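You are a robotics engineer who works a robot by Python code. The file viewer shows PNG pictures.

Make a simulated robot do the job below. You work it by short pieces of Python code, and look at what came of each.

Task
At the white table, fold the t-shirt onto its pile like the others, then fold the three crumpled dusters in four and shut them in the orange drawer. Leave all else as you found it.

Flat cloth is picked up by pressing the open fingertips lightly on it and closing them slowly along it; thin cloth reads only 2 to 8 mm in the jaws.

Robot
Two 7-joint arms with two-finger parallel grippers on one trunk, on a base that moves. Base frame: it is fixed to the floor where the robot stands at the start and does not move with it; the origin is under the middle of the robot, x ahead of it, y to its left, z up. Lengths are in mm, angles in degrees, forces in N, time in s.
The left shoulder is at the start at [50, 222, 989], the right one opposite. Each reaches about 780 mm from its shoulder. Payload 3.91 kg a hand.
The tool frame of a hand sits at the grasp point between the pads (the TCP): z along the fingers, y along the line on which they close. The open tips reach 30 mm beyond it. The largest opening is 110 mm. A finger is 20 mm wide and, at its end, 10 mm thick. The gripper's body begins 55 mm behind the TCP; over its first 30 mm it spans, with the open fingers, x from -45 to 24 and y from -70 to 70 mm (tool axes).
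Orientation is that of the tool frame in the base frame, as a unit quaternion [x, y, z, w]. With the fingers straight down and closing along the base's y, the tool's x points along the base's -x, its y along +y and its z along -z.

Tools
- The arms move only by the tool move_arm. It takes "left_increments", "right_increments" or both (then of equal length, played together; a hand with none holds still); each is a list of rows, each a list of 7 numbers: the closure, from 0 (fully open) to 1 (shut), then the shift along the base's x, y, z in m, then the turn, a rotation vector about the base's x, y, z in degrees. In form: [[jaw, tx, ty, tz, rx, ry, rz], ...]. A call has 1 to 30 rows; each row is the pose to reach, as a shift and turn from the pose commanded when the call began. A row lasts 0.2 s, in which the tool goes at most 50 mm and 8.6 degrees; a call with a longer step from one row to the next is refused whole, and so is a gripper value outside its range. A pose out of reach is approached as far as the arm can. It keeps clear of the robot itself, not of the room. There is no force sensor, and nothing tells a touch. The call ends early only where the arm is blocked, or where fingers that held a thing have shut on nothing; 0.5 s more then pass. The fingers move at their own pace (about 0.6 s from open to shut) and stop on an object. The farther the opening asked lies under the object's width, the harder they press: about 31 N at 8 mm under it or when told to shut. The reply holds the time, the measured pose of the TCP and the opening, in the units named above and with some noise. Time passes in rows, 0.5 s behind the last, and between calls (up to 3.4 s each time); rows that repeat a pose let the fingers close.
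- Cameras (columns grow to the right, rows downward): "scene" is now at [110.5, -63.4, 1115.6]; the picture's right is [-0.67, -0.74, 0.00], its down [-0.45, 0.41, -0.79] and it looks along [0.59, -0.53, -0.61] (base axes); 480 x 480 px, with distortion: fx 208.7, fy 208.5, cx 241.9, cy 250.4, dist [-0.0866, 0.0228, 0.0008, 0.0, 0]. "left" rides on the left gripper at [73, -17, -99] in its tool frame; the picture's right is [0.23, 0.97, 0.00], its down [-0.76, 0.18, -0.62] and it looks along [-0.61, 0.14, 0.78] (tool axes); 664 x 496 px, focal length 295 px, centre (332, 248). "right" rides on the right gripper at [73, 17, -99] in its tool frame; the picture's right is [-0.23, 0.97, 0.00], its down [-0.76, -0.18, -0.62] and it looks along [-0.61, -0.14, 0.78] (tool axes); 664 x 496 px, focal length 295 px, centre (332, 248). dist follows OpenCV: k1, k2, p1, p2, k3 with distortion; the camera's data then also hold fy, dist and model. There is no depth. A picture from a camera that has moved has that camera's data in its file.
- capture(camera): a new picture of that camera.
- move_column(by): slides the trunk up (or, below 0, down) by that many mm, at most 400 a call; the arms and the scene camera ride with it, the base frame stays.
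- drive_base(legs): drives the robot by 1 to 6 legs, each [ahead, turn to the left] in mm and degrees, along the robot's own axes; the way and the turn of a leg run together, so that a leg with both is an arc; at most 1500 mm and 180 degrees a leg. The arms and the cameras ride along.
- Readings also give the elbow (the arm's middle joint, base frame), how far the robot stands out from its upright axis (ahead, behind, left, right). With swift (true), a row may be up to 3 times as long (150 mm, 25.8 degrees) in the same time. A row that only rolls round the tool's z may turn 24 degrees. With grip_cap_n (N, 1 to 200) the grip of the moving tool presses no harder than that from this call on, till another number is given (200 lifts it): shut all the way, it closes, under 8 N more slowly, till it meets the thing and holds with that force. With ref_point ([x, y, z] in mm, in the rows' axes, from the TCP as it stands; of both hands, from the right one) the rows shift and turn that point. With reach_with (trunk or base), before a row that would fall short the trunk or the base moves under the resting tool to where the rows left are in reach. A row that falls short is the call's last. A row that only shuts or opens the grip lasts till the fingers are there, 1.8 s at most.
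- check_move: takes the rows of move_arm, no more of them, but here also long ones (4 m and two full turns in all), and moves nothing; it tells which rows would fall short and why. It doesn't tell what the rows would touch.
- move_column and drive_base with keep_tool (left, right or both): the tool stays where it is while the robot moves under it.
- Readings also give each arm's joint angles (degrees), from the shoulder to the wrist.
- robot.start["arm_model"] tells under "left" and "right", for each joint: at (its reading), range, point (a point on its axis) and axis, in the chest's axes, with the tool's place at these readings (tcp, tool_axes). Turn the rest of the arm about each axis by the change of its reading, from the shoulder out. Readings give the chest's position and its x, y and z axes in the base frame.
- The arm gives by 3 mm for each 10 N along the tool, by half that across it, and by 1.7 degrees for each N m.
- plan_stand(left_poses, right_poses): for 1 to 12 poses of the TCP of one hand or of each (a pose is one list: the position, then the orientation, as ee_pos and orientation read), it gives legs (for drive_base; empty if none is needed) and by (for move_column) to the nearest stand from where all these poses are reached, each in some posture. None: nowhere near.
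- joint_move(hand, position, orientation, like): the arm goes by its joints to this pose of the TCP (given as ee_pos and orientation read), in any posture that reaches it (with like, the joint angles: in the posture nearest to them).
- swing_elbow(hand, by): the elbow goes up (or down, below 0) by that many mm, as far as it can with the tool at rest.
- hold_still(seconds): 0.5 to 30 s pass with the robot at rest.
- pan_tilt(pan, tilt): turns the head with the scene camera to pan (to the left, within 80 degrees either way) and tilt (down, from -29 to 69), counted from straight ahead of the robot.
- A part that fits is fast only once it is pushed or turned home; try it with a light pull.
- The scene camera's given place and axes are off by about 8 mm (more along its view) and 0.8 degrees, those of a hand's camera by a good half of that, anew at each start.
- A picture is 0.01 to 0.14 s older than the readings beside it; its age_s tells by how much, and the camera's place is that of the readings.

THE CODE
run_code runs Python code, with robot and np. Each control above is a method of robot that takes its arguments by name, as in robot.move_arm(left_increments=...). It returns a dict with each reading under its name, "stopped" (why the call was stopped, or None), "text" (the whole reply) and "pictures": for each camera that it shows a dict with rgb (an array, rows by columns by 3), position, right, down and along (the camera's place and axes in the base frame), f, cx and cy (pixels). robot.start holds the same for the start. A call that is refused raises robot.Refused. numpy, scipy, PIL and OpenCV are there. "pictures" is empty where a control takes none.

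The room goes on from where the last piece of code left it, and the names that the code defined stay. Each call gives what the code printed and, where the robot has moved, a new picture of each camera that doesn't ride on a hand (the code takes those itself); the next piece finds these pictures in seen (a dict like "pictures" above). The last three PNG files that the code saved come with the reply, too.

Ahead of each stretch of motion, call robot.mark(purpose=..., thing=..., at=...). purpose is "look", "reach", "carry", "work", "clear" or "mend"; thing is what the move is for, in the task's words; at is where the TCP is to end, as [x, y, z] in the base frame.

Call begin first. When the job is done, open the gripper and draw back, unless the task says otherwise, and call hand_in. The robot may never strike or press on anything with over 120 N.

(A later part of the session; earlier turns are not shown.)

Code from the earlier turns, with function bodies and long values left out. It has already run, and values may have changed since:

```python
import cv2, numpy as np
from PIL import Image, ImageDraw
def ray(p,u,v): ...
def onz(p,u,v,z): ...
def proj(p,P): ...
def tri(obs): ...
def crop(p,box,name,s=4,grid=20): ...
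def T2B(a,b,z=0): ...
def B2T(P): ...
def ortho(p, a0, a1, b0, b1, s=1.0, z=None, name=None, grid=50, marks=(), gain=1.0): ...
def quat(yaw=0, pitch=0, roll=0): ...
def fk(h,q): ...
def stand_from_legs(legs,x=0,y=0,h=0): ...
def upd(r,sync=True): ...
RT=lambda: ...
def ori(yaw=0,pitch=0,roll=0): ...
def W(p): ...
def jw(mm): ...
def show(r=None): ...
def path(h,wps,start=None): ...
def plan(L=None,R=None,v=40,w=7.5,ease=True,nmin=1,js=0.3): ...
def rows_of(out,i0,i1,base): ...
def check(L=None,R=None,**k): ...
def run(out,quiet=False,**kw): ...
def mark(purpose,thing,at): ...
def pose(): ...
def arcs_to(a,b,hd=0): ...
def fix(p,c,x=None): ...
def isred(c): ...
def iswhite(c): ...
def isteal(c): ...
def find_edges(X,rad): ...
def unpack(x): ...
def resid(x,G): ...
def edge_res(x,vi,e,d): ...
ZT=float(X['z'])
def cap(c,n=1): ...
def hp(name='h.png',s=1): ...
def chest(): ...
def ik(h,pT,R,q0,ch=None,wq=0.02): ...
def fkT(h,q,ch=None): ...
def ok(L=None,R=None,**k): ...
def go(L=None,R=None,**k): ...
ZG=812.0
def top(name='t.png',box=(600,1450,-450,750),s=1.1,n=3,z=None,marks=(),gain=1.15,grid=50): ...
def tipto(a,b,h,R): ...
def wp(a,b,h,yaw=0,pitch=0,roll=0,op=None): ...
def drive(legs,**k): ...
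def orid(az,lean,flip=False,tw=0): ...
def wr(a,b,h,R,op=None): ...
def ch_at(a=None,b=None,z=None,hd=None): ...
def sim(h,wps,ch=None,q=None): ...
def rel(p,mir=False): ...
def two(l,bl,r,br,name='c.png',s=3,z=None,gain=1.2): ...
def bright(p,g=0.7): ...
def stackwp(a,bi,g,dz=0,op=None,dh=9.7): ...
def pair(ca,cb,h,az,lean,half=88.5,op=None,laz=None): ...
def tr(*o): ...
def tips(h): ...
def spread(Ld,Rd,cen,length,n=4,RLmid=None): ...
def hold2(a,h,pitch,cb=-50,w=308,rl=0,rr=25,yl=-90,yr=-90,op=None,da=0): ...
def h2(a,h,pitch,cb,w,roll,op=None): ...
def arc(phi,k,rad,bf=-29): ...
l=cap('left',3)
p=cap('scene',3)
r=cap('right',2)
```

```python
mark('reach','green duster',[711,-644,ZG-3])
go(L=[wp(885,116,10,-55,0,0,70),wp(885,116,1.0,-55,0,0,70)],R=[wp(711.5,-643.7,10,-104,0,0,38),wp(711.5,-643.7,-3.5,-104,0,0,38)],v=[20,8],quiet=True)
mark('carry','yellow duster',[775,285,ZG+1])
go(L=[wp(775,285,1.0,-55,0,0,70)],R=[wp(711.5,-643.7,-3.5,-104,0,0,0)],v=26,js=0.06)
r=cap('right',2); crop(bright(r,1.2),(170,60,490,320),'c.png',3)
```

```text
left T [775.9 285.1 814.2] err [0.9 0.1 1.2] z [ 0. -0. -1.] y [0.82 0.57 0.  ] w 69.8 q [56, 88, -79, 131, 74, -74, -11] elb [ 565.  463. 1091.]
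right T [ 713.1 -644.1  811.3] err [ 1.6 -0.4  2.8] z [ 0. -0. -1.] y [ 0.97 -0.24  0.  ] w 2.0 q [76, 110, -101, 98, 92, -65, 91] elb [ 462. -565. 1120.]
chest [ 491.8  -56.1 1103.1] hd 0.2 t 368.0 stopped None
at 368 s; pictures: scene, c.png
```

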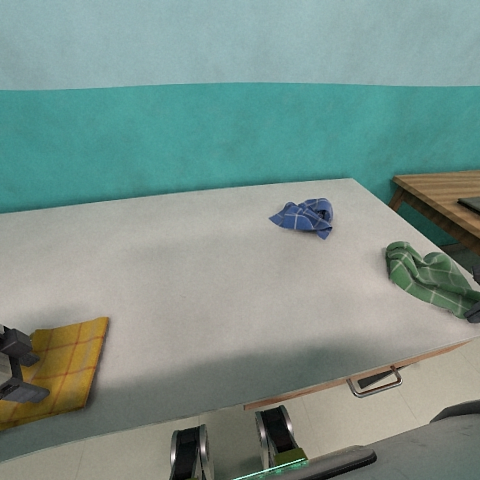

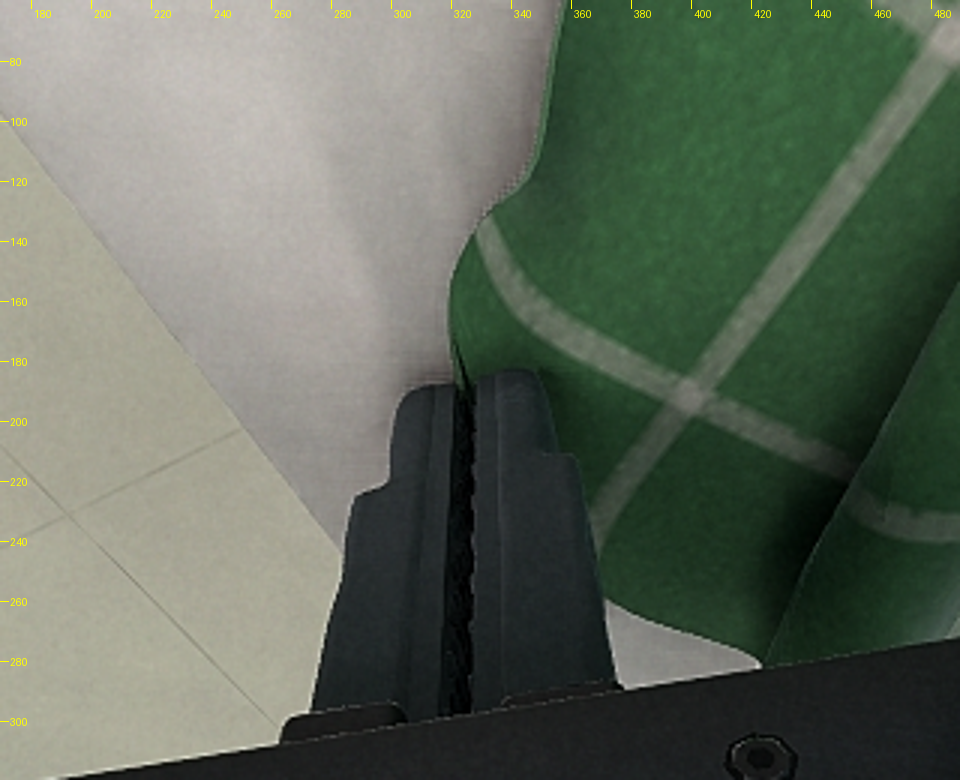

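```python
Rw=[wp(715,-640,60,-104,3,0),wp(770,-570,270,-100,15,-5),wr(870,-380,450,orid(-35,33,tw=-60)),wr(940,-215,470,orid(-44,40,tw=-47)),wr(1055,-105,438,orid(-46,43,tw=-42))]
Lw=[wp(775,285,40,-55,0,0,60),wp(810,250,110,-40,8,0,45),wp(835,180,140,-20,20,-3,36),wr(850,110,140,orid(-10,30),32),wr(865,50,135,orid(-8,40),32)]
for z in (1103,1183):
    print(z); sim('right',Rw,ch=ch_at(z=z)); sim('left',Lw+[wr(915,-110,135,orid(-5,64)),wr(1015,-70,135,orid(-5,72))],ch=ch_at(z=z))
try: ok(Lw,Rw); print('ok')
except Exception as e: print(e)
```

```text
1103
right [ 713. -640.  872.] [ 78 116 -91 102  93 -74  90] err 0.0 elb [ 435. -556. 1126.] wr [ 704. -640. 1062.]
right [ 762. -567. 1081.] [  88  108  -55  112   97 -105  106] err 0.0 elb [ 465. -566. 1117.] wr [ 713. -551. 1264.]
right [ 857. -371. 1257.] [ 154   56 -103  105  101 -115  136] err 0.0 elb [ 629. -512. 1266.] wr [ 772. -311. 1417.]
right [ 926. -202. 1275.] [ 146   20 -103   84  100 -112  142] err 0.0 elb [ 707. -360. 1338.] wr [ 838. -117. 1421.]
right [1041.  -90. 1242.] [ 131  -13 -110   37   92 -105  124] err 0.0 elb [ 762. -194. 1286.] wr [ 951.    3. 1381.]
left [775. 285. 852.] [ 60  91 -75 133  80 -79 -12] err 0.0 elb [ 556.  464. 1100.] wr [ 775.  285. 1042.]
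left [806. 250. 922.] [ 69  85 -67 137  84 -88  11] err 0.0 elb [ 583.  461. 1095.] wr [ 779.  250. 1110.]
left [825. 182. 950.] [ 72  74 -64 143  77 -89  47] err 0.0 elb [ 636.  448. 1081.] wr [ 760.  192. 1128.]
left [835. 113. 948.] [ 77  58 -73 144  65 -91  73] err 10.6 elb [ 713.  408. 1071.] wr [ 756.  126. 1117.]
left [846.  53. 940.] [ 80  41 -84 144  46 -98  90] err 8.2 elb [ 774.  348. 1062.] wr [ 734.   64. 1088.]
left [ 888. -108.  930.] [  78    5 -101  120   13 -108  104] err 0.0 elb [ 832.  171. 1038.] wr [ 718.  -93. 1013.]
left [987. -68. 926.] [  81   15 -105  111    4  -89  103] err 0.0 elb [ 829.  228. 1054.] wr [807. -52. 985.]
1183
right [ 713. -640.  872.] [  76  110 -105   98   92  -59   91] err 0.0 elb [ 461. -565. 1199.] wr [ 704. -640. 1062.]
right [ 762. -567. 1081.] [ 84 116 -70 119  93 -87 105] err 0.0 elb [ 432. -555. 1201.] wr [ 713. -551. 1264.]
right [ 857. -371. 1257.] [ 135   64  -90  120   94 -115  144] err 0.0 elb [ 647. -537. 1288.] wr [ 772. -311. 1417.]
right [ 926. -202. 1275.] [ 132   25  -93   99   91 -115  155] err 0.0 elb [ 751. -387. 1366.] wr [ 838. -117. 1421.]
right [1041.  -90. 1242.] [ 122   -4 -102   57   82 -106  139] err 0.0 elb [ 794. -236. 1337.] wr [ 951.    3. 1381.]
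left [775. 285. 852.] [ 52  85 -83 127  68 -68  -9] err 0.0 elb [ 577.  461. 1157.] wr [ 775.  285. 1042.]
left [806. 250. 922.] [ 59  84 -76 135  70 -76  13] err 0.0 elb [ 588.  460. 1160.] wr [ 779.  250. 1110.]
left [825. 182. 950.] [ 59  74 -72 142  58 -78  48] err 0.0 elb [ 628.  448. 1138.] wr [ 760.  192. 1128.]
left [835. 113. 948.] [ 57  59 -76 144  41 -86  72] err 2.7 elb [ 687.  411. 1095.] wr [ 745.  128. 1113.]
left [846.  53. 940.] [ 54  43 -82 142  20 -94  81] err 0.0 elb [ 729.  356. 1050.] wr [ 725.   70. 1085.]
left [ 888. -108.  930.] [  54    8  -96  113  -12 -101   91] err 0.0 elb [ 780.  189. 1006.] wr [ 718.  -93. 1013.]
left [987. -68. 926.] [ 59  17 -96 103 -15 -83  95] err 0.0 elb [ 788.  233. 1030.] wr [807. -52. 985.]
CHECK: left hand would fall short: row 16, 17, 18, 19, 20, 21, 22, 23, 24 (row 16: joint 4 at its end (1 is at the shoulder); short by 7.0 mm and 2.0 degrees; the last pose is in reach with the trunk moved by -100.0 mm; with reach_with the robot looks for a place from which the rows are in reach)
right hand would fall short: row 18, 19, 20, 21, 22, 23, 24 (row 18: joint 2, 6 at its end (1 is at the shoulder); short by 10.0 mm and 1.0 degrees; another posture of the arm reaches the last pose; with reach_with the robot looks for a place from which the rows are in reach)
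at 368 s; pictures: scene
```

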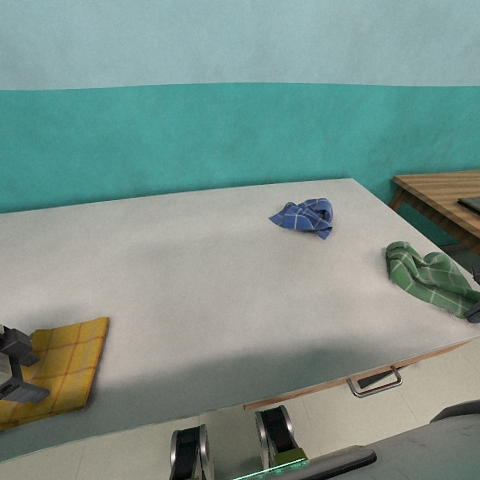

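```python
mark('carry','green duster',[1041,-90,1242])
upd(robot.move_column(by=80)); 
Rw=[wp(780,-580,260,-100,22,-5),wr(890,-410,420,orid(-25,46,tw=-62)),wr(965,-230,440,orid(-40,48,tw=-48)),wr(1055,-105,438,orid(-46,43,tw=-42))]
Lw=[wp(825,260,115,-35,8,0,50),wp(870,200,135,-18,20,-3,38),wr(895,140,140,orid(-10,30),32),wr(905,70,135,orid(-8,40),32)]
go(Lw,Rw,v=40)
upd(robot.pan_tilt(pan=0,tilt=32))
```

```text
left T [884.9  72.1 941. ] err [-1.  -0.6  1. ] z [ 0.64 -0.09 -0.76] y [ 0.13  0.99 -0.  ] w 32.8 q [57, 48, -80, 136, 25, -86, 77] elb [ 721.  374. 1068.]
right T [1040.1  -89.8 1241.8] err [-0.7  0.5 -0.1] z [ 0.48 -0.49 -0.73] y [0.87 0.16 0.46] w 2.0 q [125, -5, -107, 58, 87, -102, 140] elb [ 786. -233. 1349.]
chest [ 492.   -56.7 1183.2] hd 0.2 t 374.3 stopped None
at 376 s; pictures: scene
```

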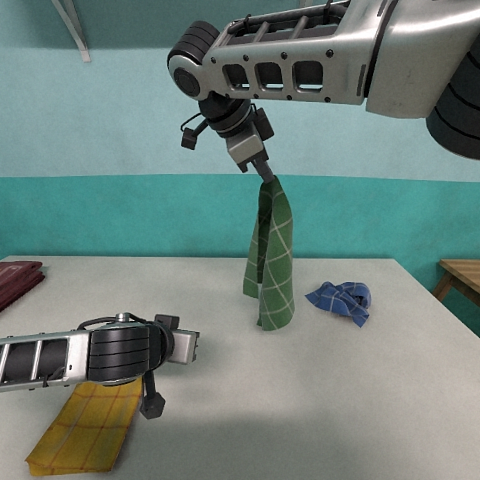

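```python
p=cap('scene',4); crop(bright(p,1.4),(160,100,340,360),'s.png',4)
l,r=hp()
```

```text
at 378 s; pictures: s.png, h.png
```

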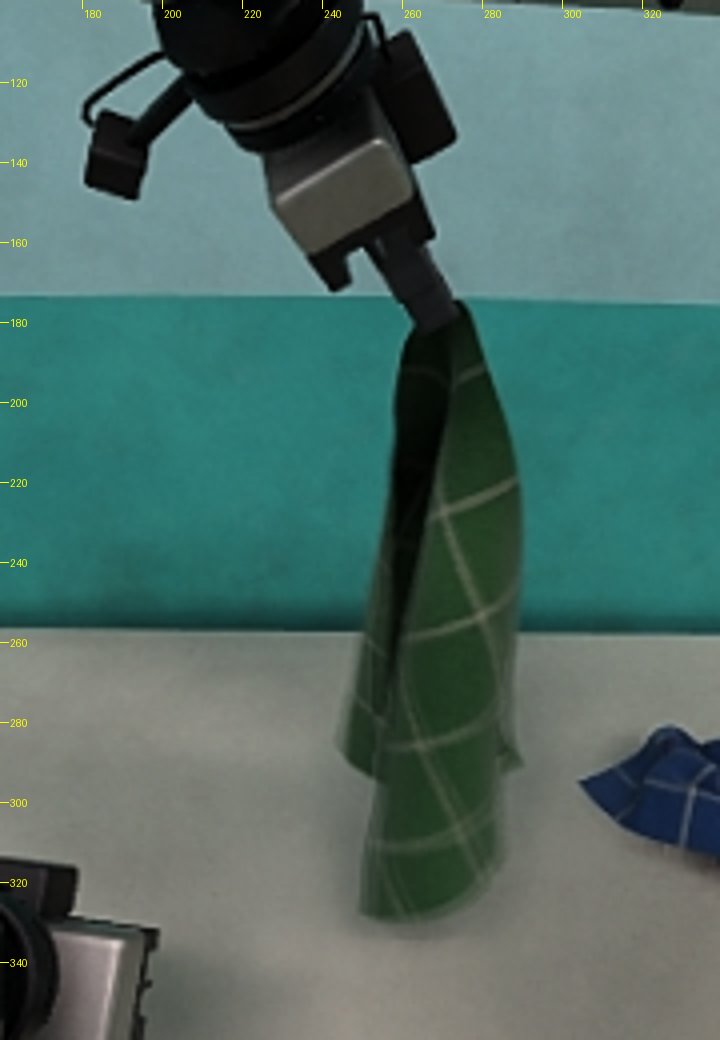

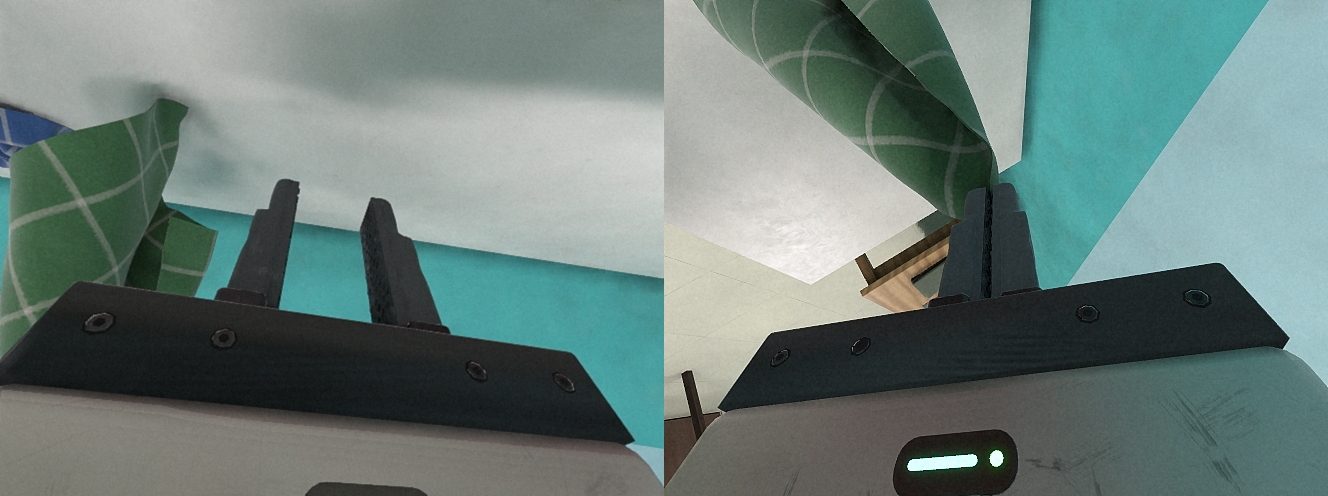

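```python
p=cap('scene',4); crop(bright(p,1.6),(220,160,320,350),'s.png',5.5)
l=cap('left',3); crop(bright(l,1.5),(0,60,320,380),'c.png',3.2)
r=cap('right',3); crop(bright(r,1.5),(0,0,400,260),'d.png',2.6)
```

```text
at 384 s; pictures: s.png, c.png, d.png
```

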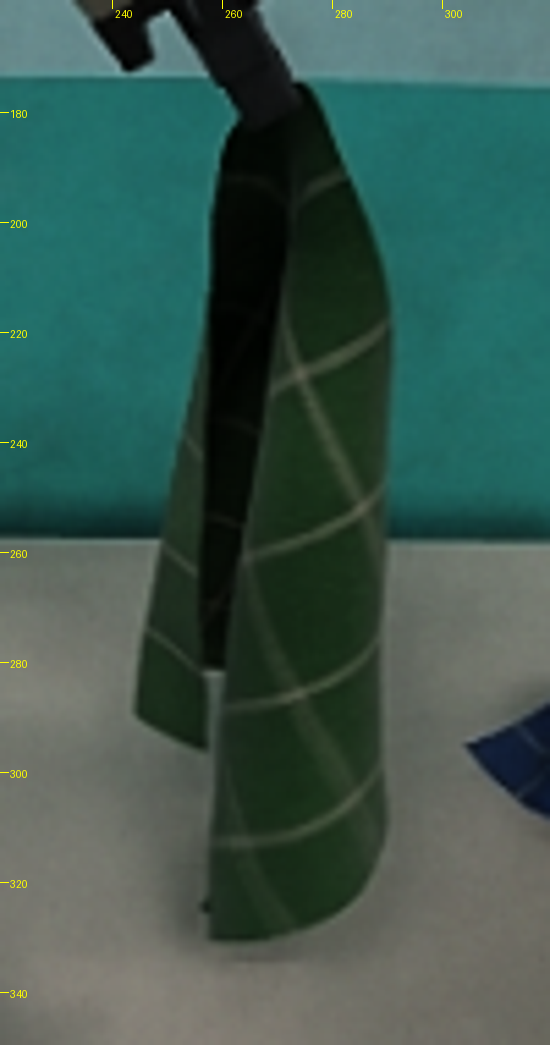

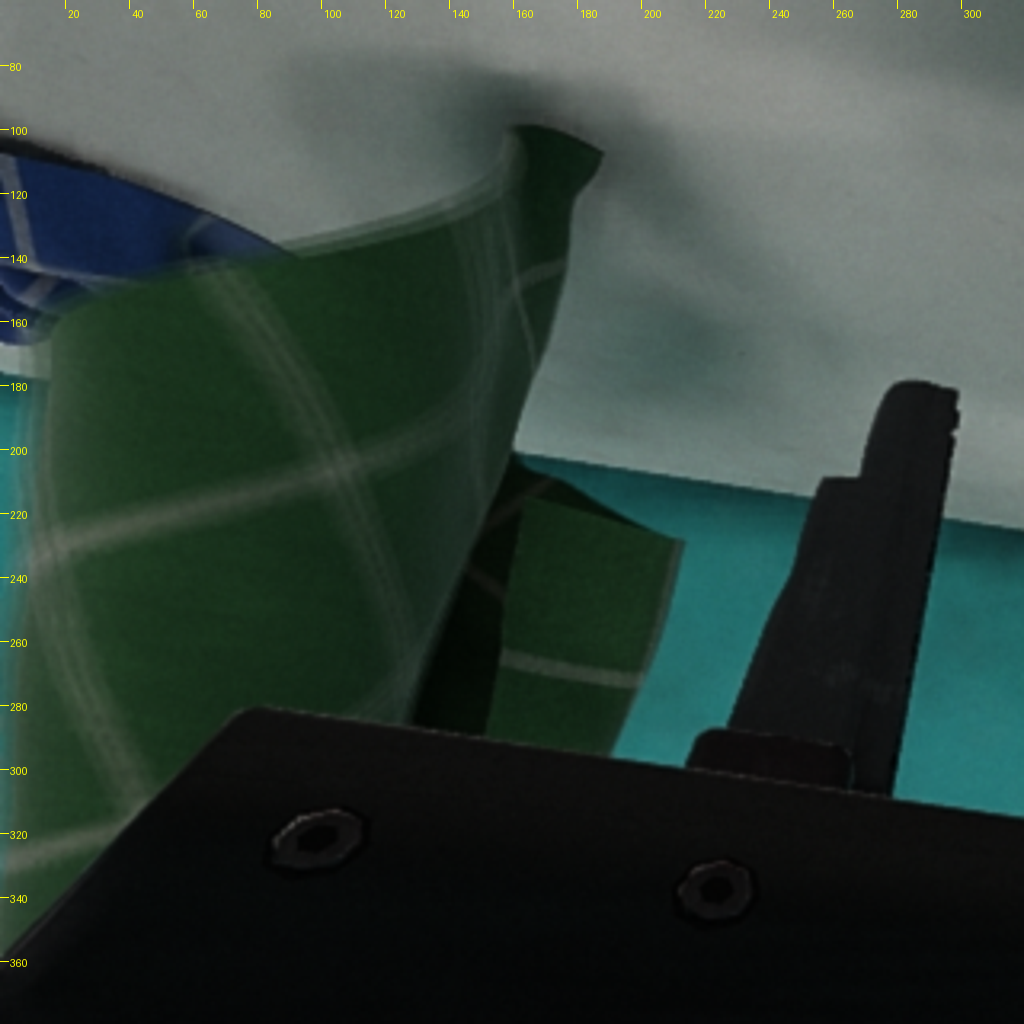

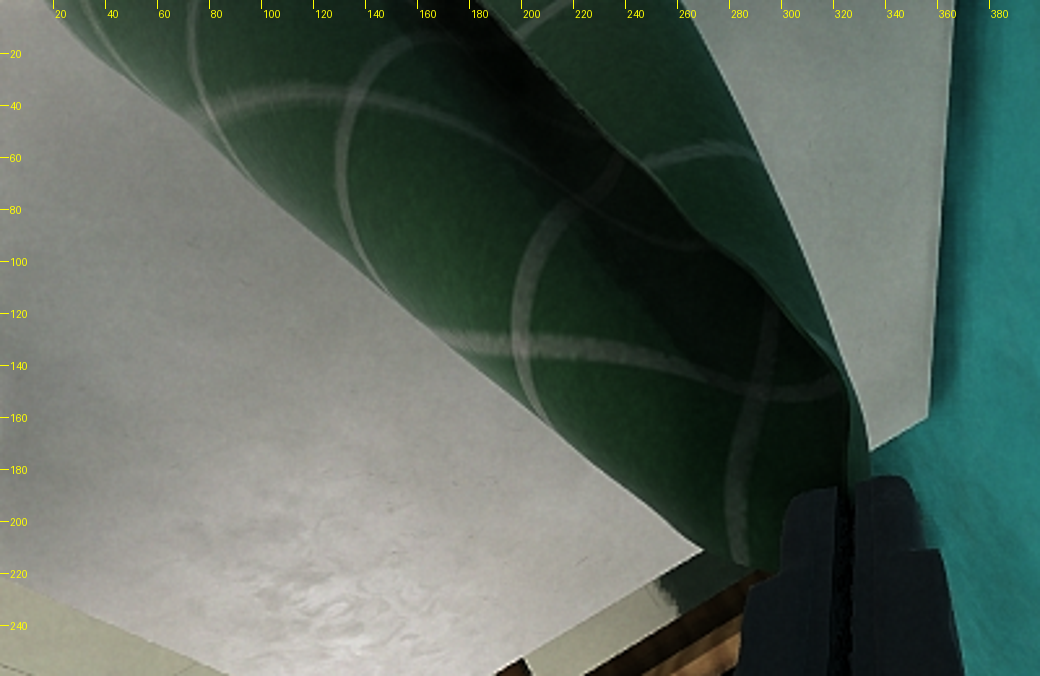

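```python
l=cap('left'); p=cap('scene')
crop(bright(p,1.8),(230,250,300,340),'s.png',9); crop(bright(l,1.7),(100,150,260,310),'c.png',5)
tr((p,257,296),(l,163,214))
tr((p,244,289),(l,212,228))
tr((p,256,281),(l,157,265))
tr((p,246.5,274),(l,199,272))
tr((p,256,325),(l,188,107))
tr((p,258,330),(l,160,110))
```

```text
[1055.  -97.  117.] [[0.0, 0.0], [0.2, 0.1]]
[1086.  -60.  116.] [[-0.3, -0.2], [-0.7, -0.6]]
[1060.  -92.  168.] [[0.0, 0.0], [0.1, 0.0]]
[1095.  -66.  166.] [[-0.4, -0.3], [-0.9, -0.7]]
[1051.  -99.   -2.] [[0.1, 0.1], [0.2, 0.2]]
[1009. -100.   31.] [[-0.4, -0.6], [-1.6, -2.0]]
at 386 s; pictures: s.png, c.png
```

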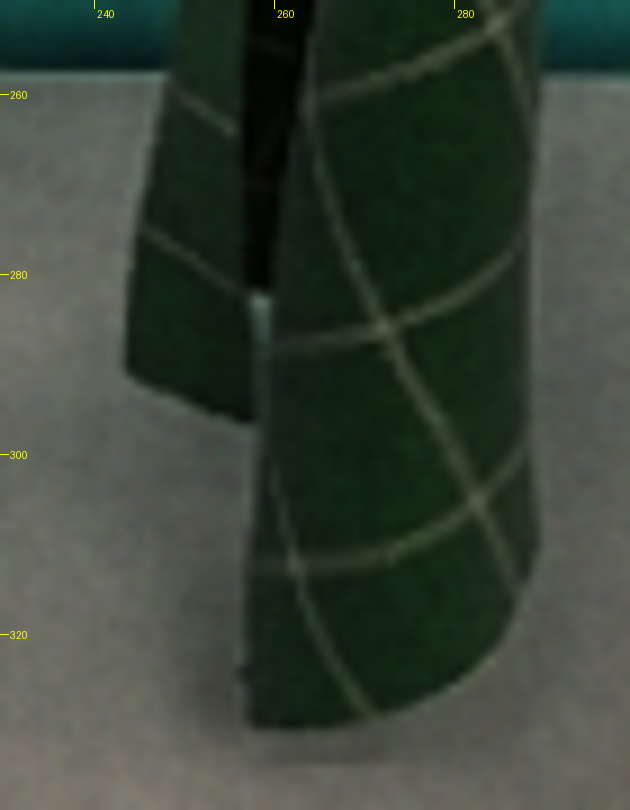

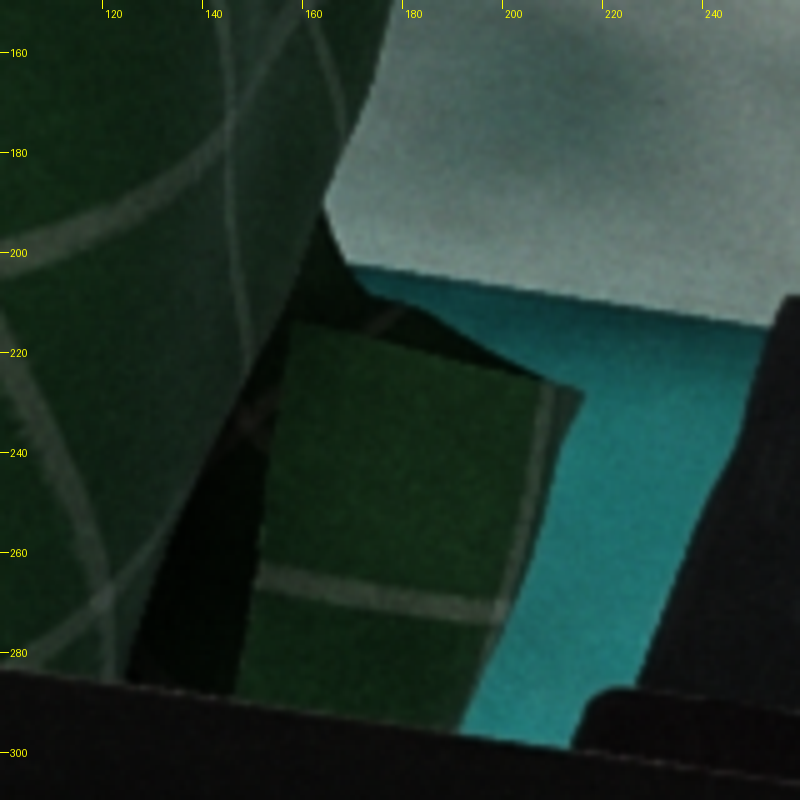

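```python
mark('carry','green duster',[960,-165,1245])
Rw=[wr(1015,-125,440,orid(0,43,tw=-42)),wr(975,-150,440,orid(50,43,tw=-42))]
sim('right',Rw)
go(R=Rw,v=25,w=6)
```

```text
right [ 995. -125. 1244.] [128  26 -97  99  83 -82 116] err 0.0 elb [ 763. -393. 1349.] wr [ 865. -125. 1383.]
right [ 962. -166. 1244.] [114  49 -81 104 105 -69  53] err 0.0 elb [ 735. -489. 1271.] wr [ 879. -265. 1383.]
left T [885.2  72.7 941.1] err [0. 0. 0.] z [ 0.64 -0.09 -0.77] y [ 0.13  0.99 -0.  ] w 32.8 q [57, 48, -80, 136, 25, -86, 77] elb [ 721.  375. 1069.]
right T [ 962.  -165.7 1244.7] err [ 0.1 -0.   0.8] z [ 0.44  0.52 -0.73] y [-0.26  0.85  0.46] w 2.0 q [118, 49, -86, 104, 107, -66, 52] elb [ 728. -490. 1282.]
chest [ 492.   -56.5 1183.2] hd 0.2 t 389.4 stopped None
at 389 s; pictures: scene
```

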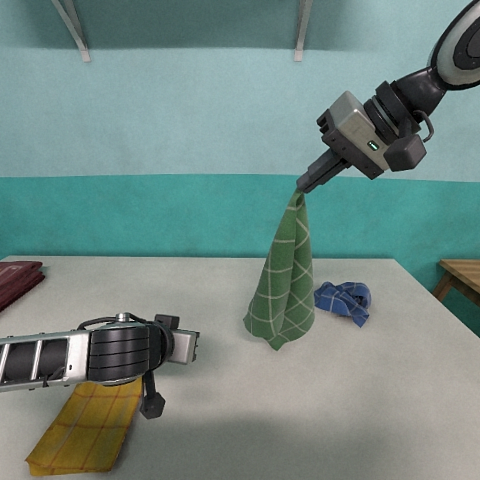

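```python
p=cap('scene'); crop(bright(p,1.6),(220,140,360,370),'s.png',4.5)
l=cap('left'); crop(bright(l,1.5),(0,40,320,380),'c.png',3)
r=cap('right'); Image.fromarray(bright(r,1.5)['rgb']).save('d.png')
```

```text
at 391 s; pictures: s.png, c.png, d.png
```

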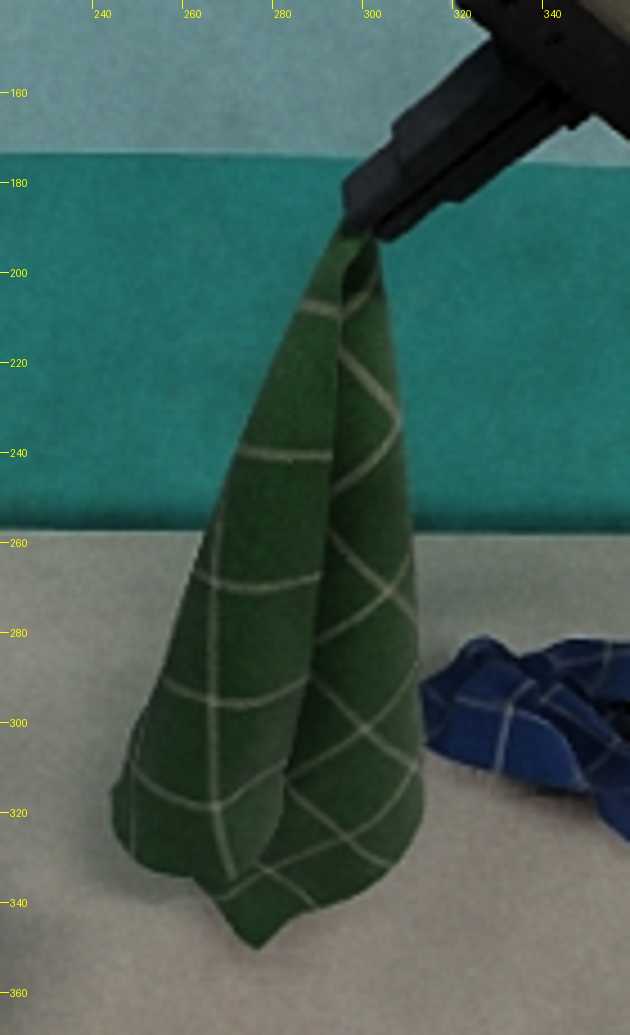

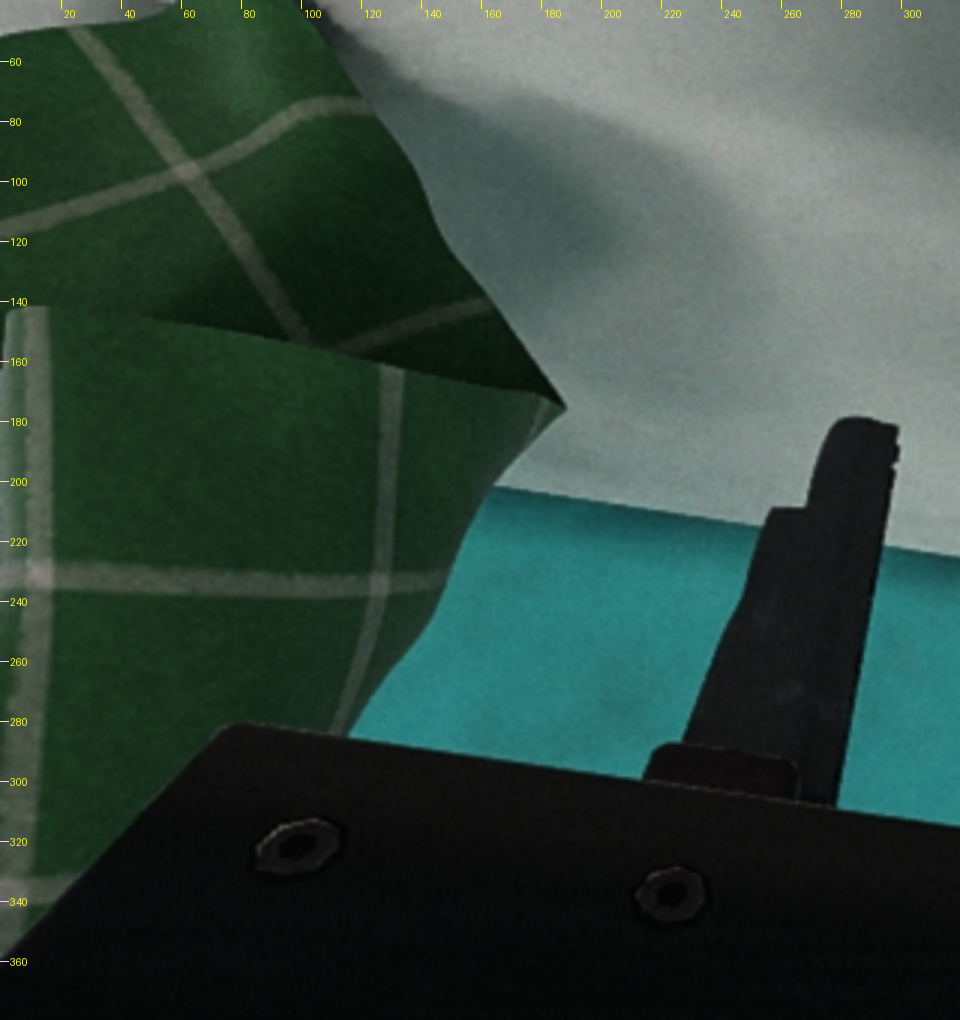

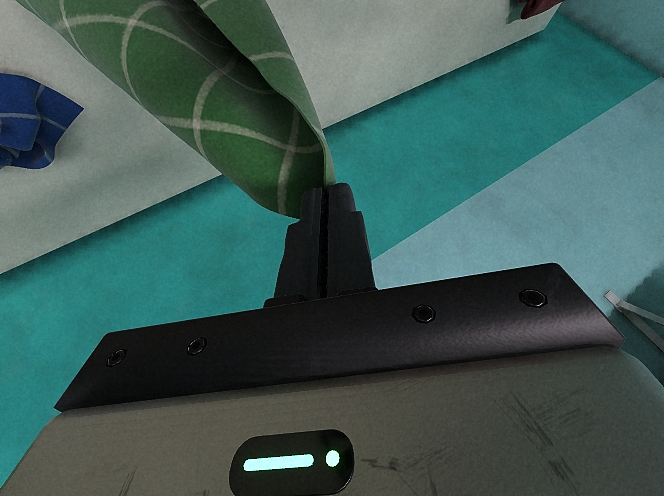

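```python
tr((p,244,318),(l,188,175)); tr((p,271,334),(l,12,142))
mark('reach','green duster',[1050,70,ZG+120])
Lw=[wr(980,75,130,orid(-45,48),32),wr(1045,50,125,orid(-85,56),32)]
sim('left',Lw); go(L=Lw,v=30)
l=cap('left'); Image.fromarray(bright(l,1.5)['rgb']).resize((1328,992),Image.BICUBIC).save('c.png')
```

```text
[1003.  -58.   91.] [[-0.9, -0.9], [-3.2, -3.1]]
[ 931. -122.  118.] [[-0.2, -0.3], [-1.3, -1.1]]
left [964.  91. 932.] [ 63  60 -83 115  57 -35  19] err 0.0 elb [ 689.  414. 1110.] wr [ 864.  191. 1059.]
left [1043.   75.  924.] [ 53  34 -52  65 109 -69 -75] err 0.0 elb [ 754.  318. 1039.] wr [1029.  232. 1030.]
left T [1043.    75.1  923.3] err [ 0.2  0.3 -0.5] z [ 0.07 -0.83 -0.56] y [1.   0.08 0.01] w 32.8 q [65, 38, -76, 65, 129, -59, -81] elb [ 765.  336. 1084.]
right T [ 962.4 -165.1 1244.2] err [0.6 0.5 0.3] z [ 0.44  0.52 -0.73] y [-0.26  0.85  0.45] w 2.0 q [118, 49, -86, 105, 107, -66, 52] elb [ 728. -490. 1283.]
chest [ 492.1  -56.6 1183.7] hd 0.2 t 394.4 stopped None
at 395 s; pictures: scene, c.png
```

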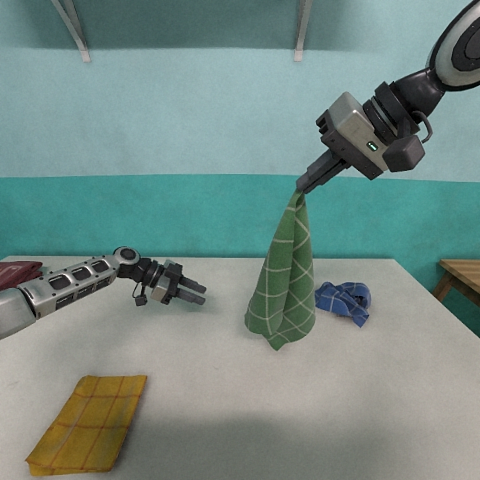

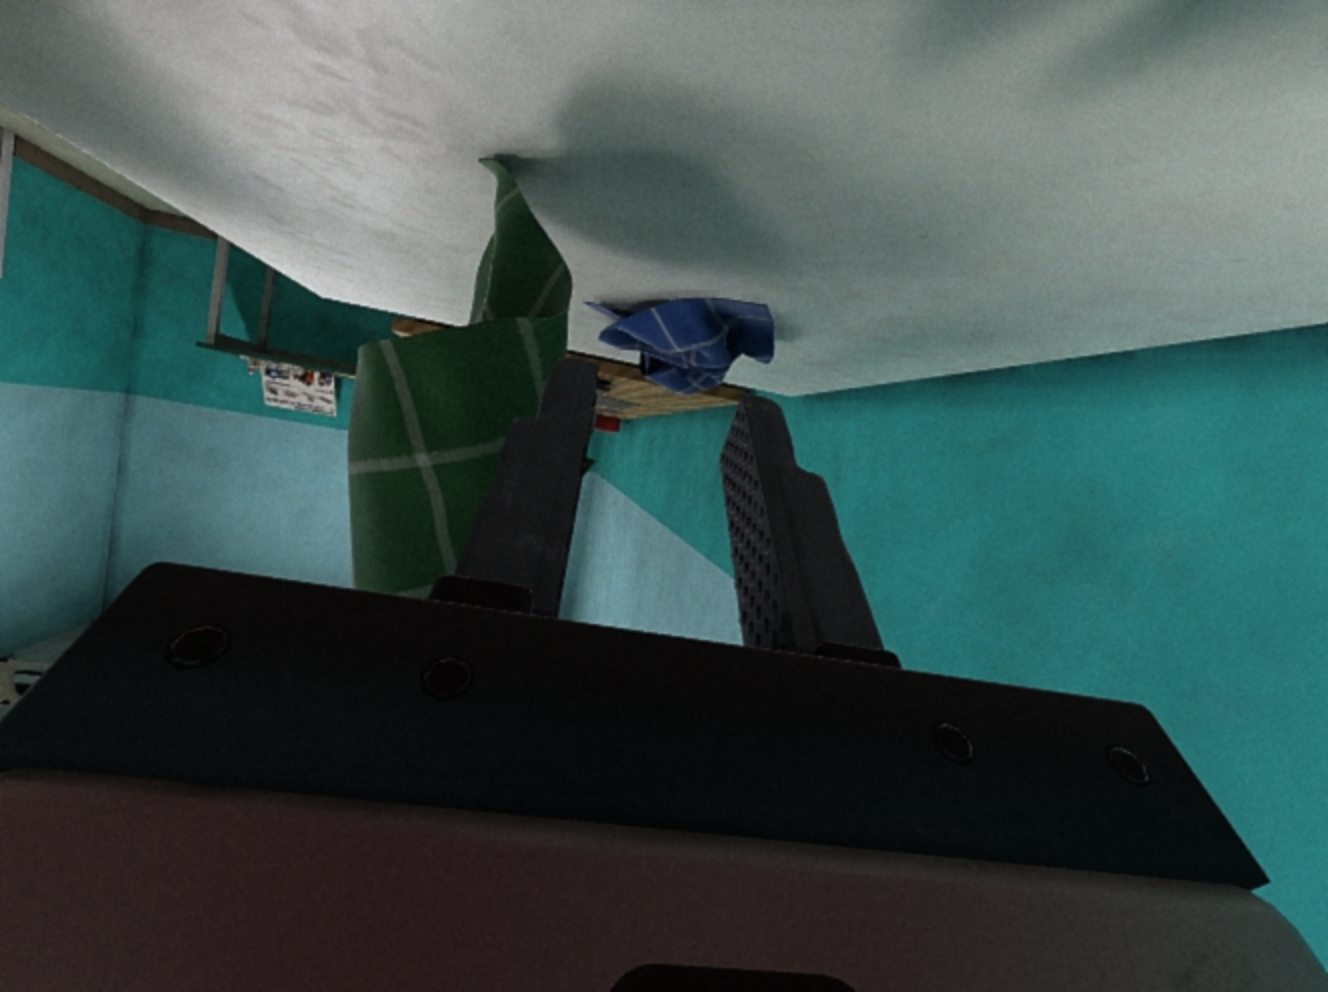

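```python
l=cap('left'); crop(bright(l,1.8),(230,130,380,320),'c.png',5)
o=B2T(np.array(l['position']))-[0,0,ZT]; d=B2T(np.array(l['position'])+100*ray(l,297,231)[0])-[0,0,ZT]-o; d/=np.linalg.norm(d)
print(o,d)
for t in range(200,420,30):
    X=o+d*t; print(t,X.round(),round(np.linalg.norm(X-tips('right'))))
```

```text
[1016.03  193.54  134.88] [ 0.1  -0.99  0.03]
200 [1037.   -5.  141.] 338
230 [1040.  -35.  142.] 326
260 [1043.  -65.  143.] 316
290 [1046.  -95.  144.] 309
320 [1049. -125.  145.] 305
350 [1052. -154.  146.] 304
380 [1055. -184.  147.] 306
410 [1059. -214.  148.] 310
at 395 s; pictures: c.png
```

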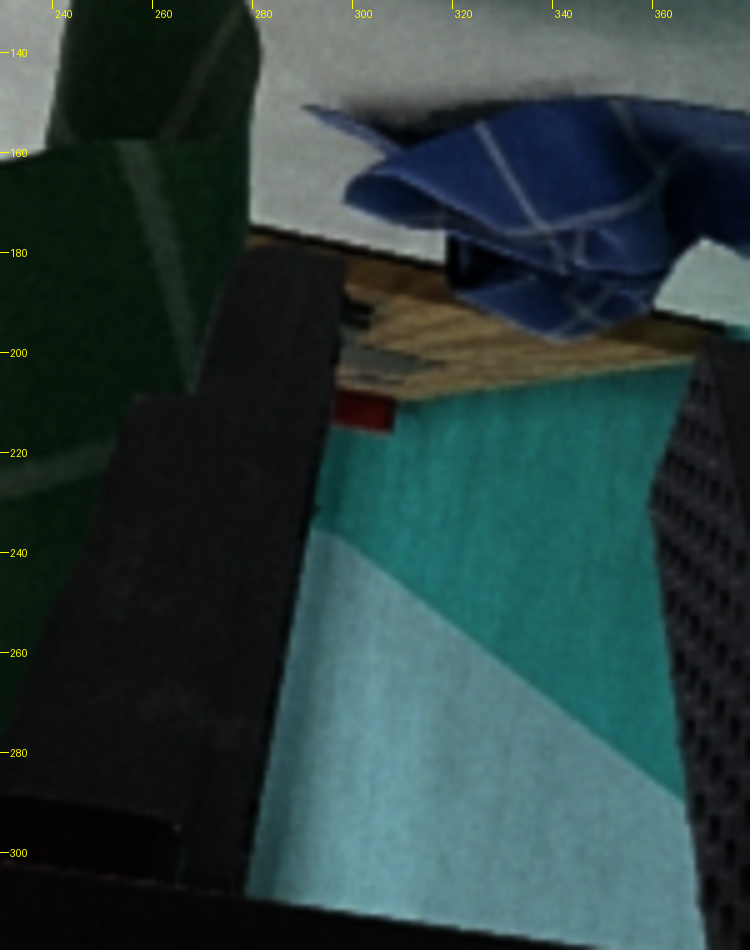

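```python
Rw=[wr(945,-140,442,orid(95,43,tw=-42)),wr(915,-125,442,orid(135,43,tw=-42))]
Lw=[wr(990,75,128,orid(-87,58),32),wr(930,70,130,orid(-90,60),32)]
sim('right',Rw); sim('left',Lw)
mark('carry','green duster',[930,-140,1246])
go(Lw,Rw,v=25,w=6)
```

```text
right [ 947. -160. 1246.] [105  42 -73  84 130 -86   0] err 0.0 elb [ 769. -461. 1249.] wr [ 958. -289. 1385.]
right [ 929. -139. 1246.] [ 103   24  -70   63  136 -113  -31] err 0.0 elb [ 814. -382. 1251.] wr [1021. -231. 1385.]
left [989. 100. 926.] [ 60  50 -75  79 132 -57 -82] err 0.0 elb [ 724.  380. 1086.] wr [ 980.  261. 1026.]
left [930.  96. 927.] [ 56  57 -74  93 133 -54 -83] err 0.0 elb [ 690.  407. 1090.] wr [ 930.  261. 1022.]
left T [930.3  95.8 926.7] err [ 0.3 -0.1 -0.3] z [ 0.   -0.86 -0.5 ] y [1. 0. 0.] w 32.8 q [55, 57, -73, 93, 132, -54, -83] elb [ 689.  406. 1088.]
right T [ 929.9 -139.5 1245.9] err [ 0.5 -0.  -0. ] z [-0.48  0.49 -0.73] y [-0.87 -0.18  0.45] w 2.0 q [104, 25, -72, 63, 138, -111, -32] elb [ 812. -385. 1256.]
chest [ 492.1  -56.7 1184.1] hd 0.2 t 398.7 stopped None
at 399 s; pictures: scene
```

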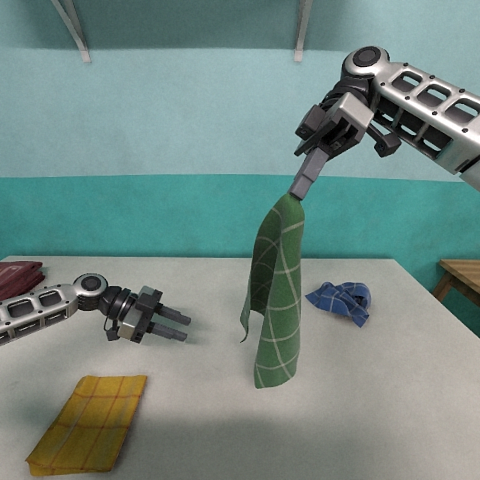

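```python
p=cap('scene'); crop(bright(p,1.6),(200,160,340,400),'s.png',4.5)
l=cap('left'); crop(bright(l,1.7),(130,20,480,330),'c.png',3)
```

```text
at 400 s; pictures: s.png, c.png
```

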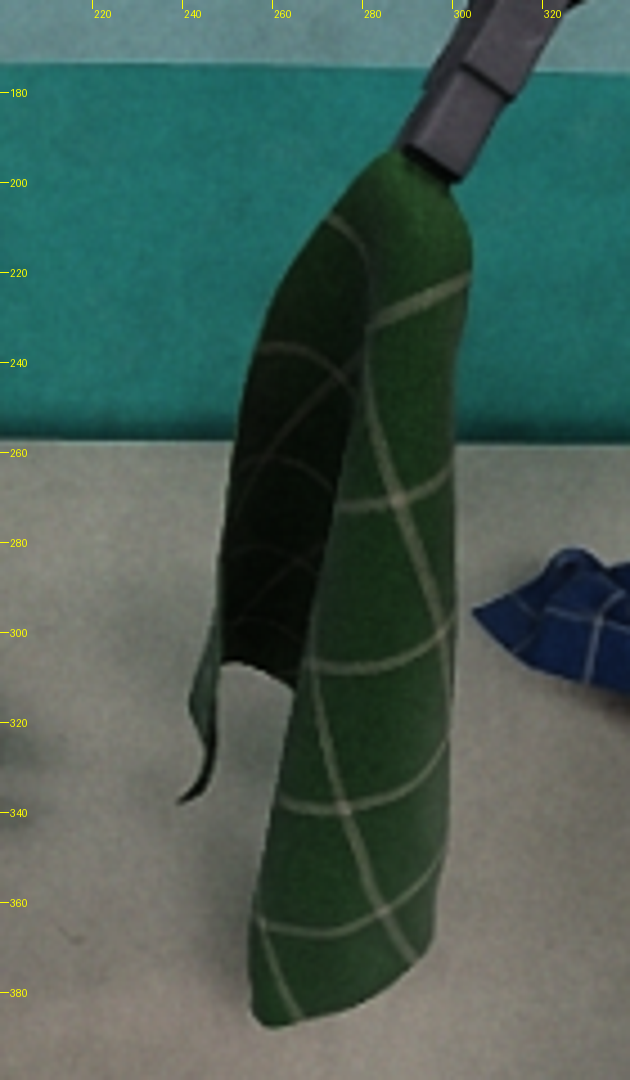

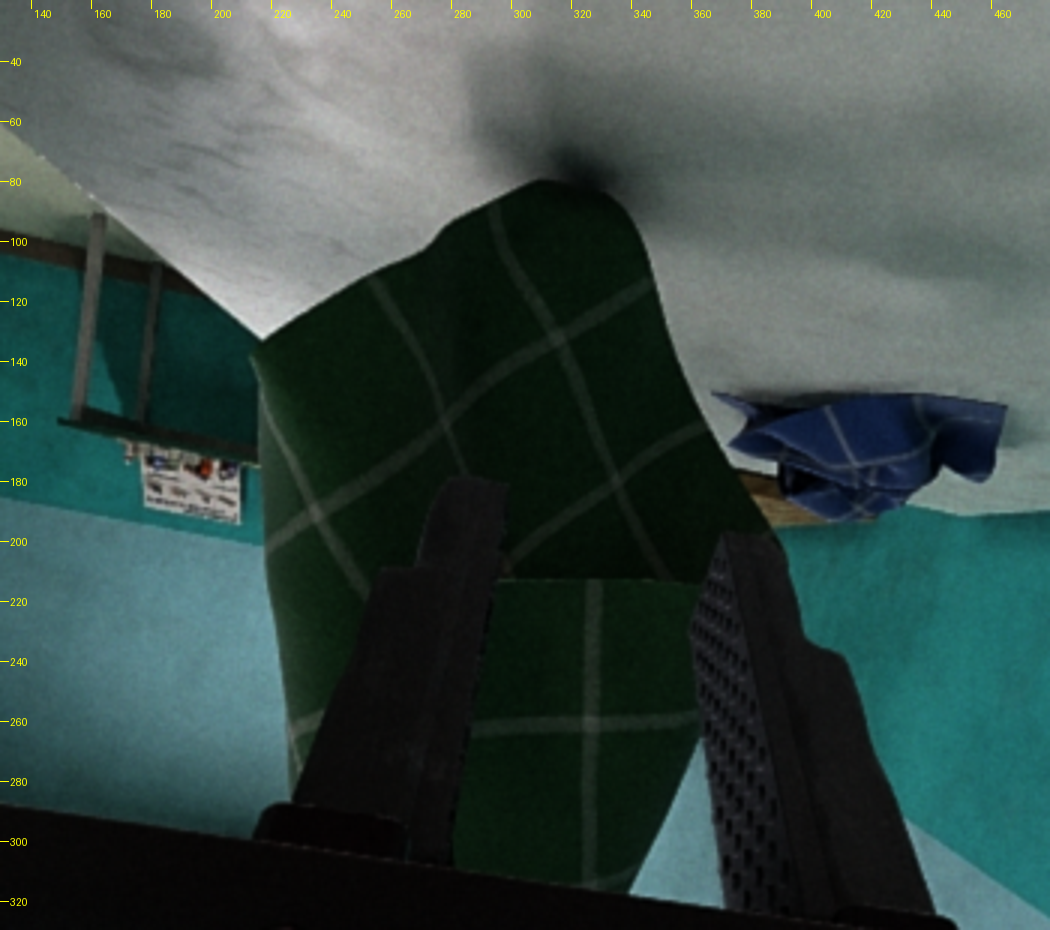

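```python
o=B2T(np.array(p['position']))-[0,0,ZT]; d=B2T(np.array(p['position'])+100*ray(p,239,338)[0])-[0,0,ZT]-o; d/=np.linalg.norm(d)
for hh in (120,130,140,150): print((o+d*(hh-o[2])/d[2]).round())
tr((p,245,323),(l,327,212)); tr((p,242,315),(l,283,262))
Lw=[wr(880,40,135,orid(-62,62),32),wr(845,-12,140,orid(-42,66),32)]
sim('left',Lw+[wr(905,-72,140,orid(-38,70))])
try: ok(Lw+[wr(905,-72,140,orid(-38,70))]); print('ok')
except Exception as e: print(e)
```

```text
[918. -49. 120.]
[911. -49. 130.]
[904. -49. 140.]
[897. -49. 150.]
[945. -62. 137.] [[0.1, 0.7], [1.2, 1.3]]
[915. -55. 192.] [[0.3, 2.7], [3.7, 4.5]]
left [868.  63. 931.] [ 29  67 -59 126  76 -20 -20] err 0.1 elb [ 613.  434. 1075.] wr [ 789.  212. 1020.]
left [825.   6. 934.] [-13  33 -30 141  15 -44   7] err 0.0 elb [501. 321. 932.] wr [ 696.  122. 1011.]
left [883. -55. 932.] [ -3  16 -36 127   6 -45   6] err 0.0 elb [541. 235. 894.] wr [742.  55. 997.]
ok
at 404 s; pictures: scene
```

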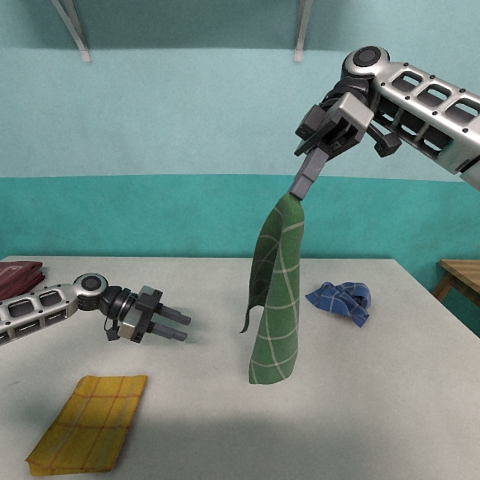

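```python
mark('reach','green duster',[900,-50,ZG+135])
Lw=[wr(885,40,145,orid(-62,52),38),wr(860,-22,160,orid(-36,62),42)]
sim('left',Lw); go(L=Lw,v=28)
p=cap('scene'); l=cap('left'); crop(bright(p,1.6),(170,270,320,400),'s.png',6); crop(bright(l,1.7),(150,60,500,330),'c.png',3)
```

```text
left [874.  61. 945.] [ 37  65 -59 129  69 -37  -7] err 0.1 elb [ 636.  428. 1077.] wr [ 804.  193. 1062.]
left [839.  -6. 956.] [  5  36 -45 143   3 -60  29] err 0.0 elb [577. 328. 936.] wr [ 703.   92. 1045.]
left T [839.   -6.5 955.3] err [ 0.5 -0.1 -0.8] z [ 0.71 -0.52 -0.47] y [0.59 0.81 0.01] w 43.3 q [32, 48, -72, 143, -4, -61, 57] elb [ 659.  374. 1005.]
right T [ 930.  -139.5 1245.8] err [ 0.5 -0.  -0.1] z [-0.48  0.49 -0.73] y [-0.87 -0.17  0.45] w 2.0 q [104, 25, -72, 63, 138, -111, -32] elb [ 812. -385. 1256.]
chest [ 492.1  -56.6 1183.5] hd 0.2 t 406.5 stopped None
at 407 s; pictures: scene, s.png, c.png
```

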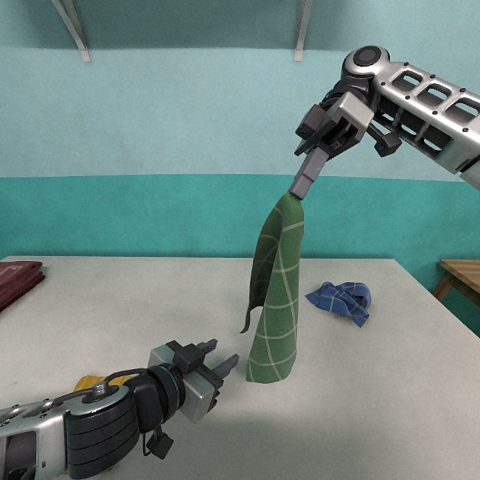

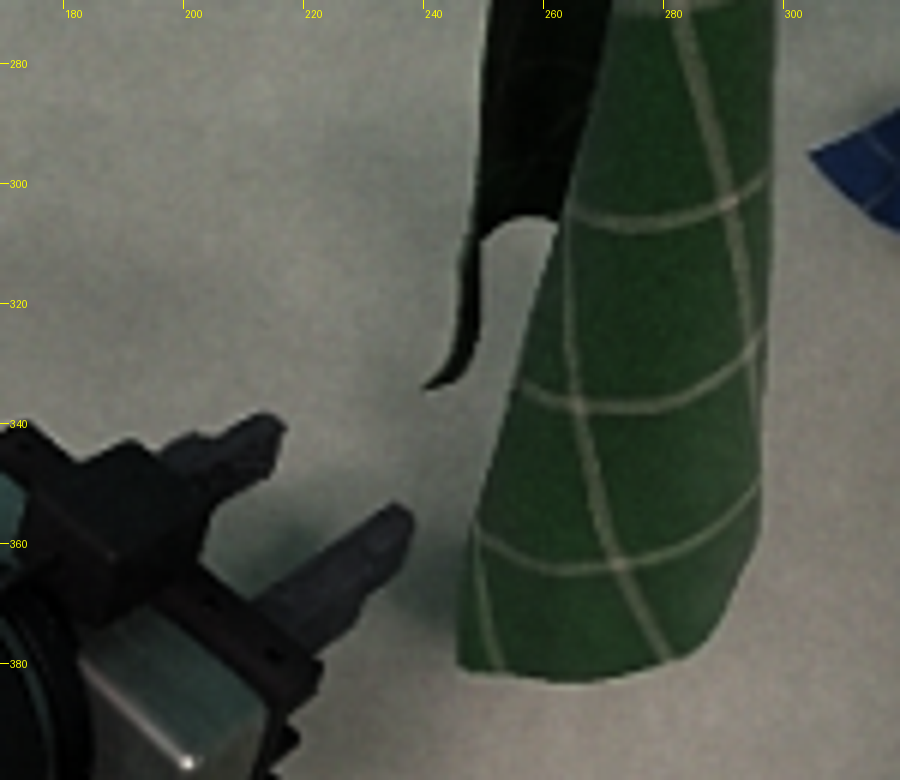

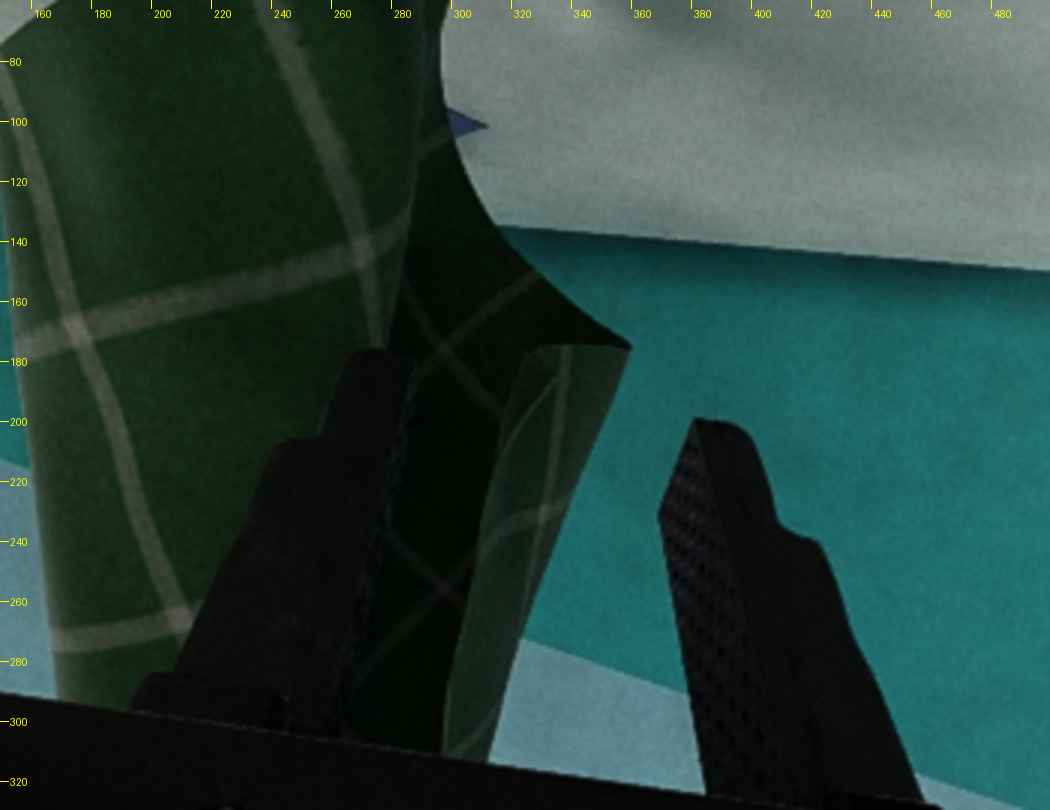

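```python
tr((p,240,334),(l,337,183)); tr((p,247,315),(l,311,238)); tr((p,248,322),(l,338,175))
p=cap('scene'); l=cap('left'); crop(bright(p,1.6),(200,280,290,390),'s.png',7); crop(bright(l,2),(230,120,430,330),'c.png',4)
```

```text
[911. -50. 145.] [[-0.3, -0.3], [-1.1, -0.7]]
[923. -67. 189.] [[0.8, 0.6], [2.4, 1.5]]
[949. -70. 137.] [[0.3, 0.2], [1.0, 0.6]]
at 409 s; pictures: s.png, c.png
```

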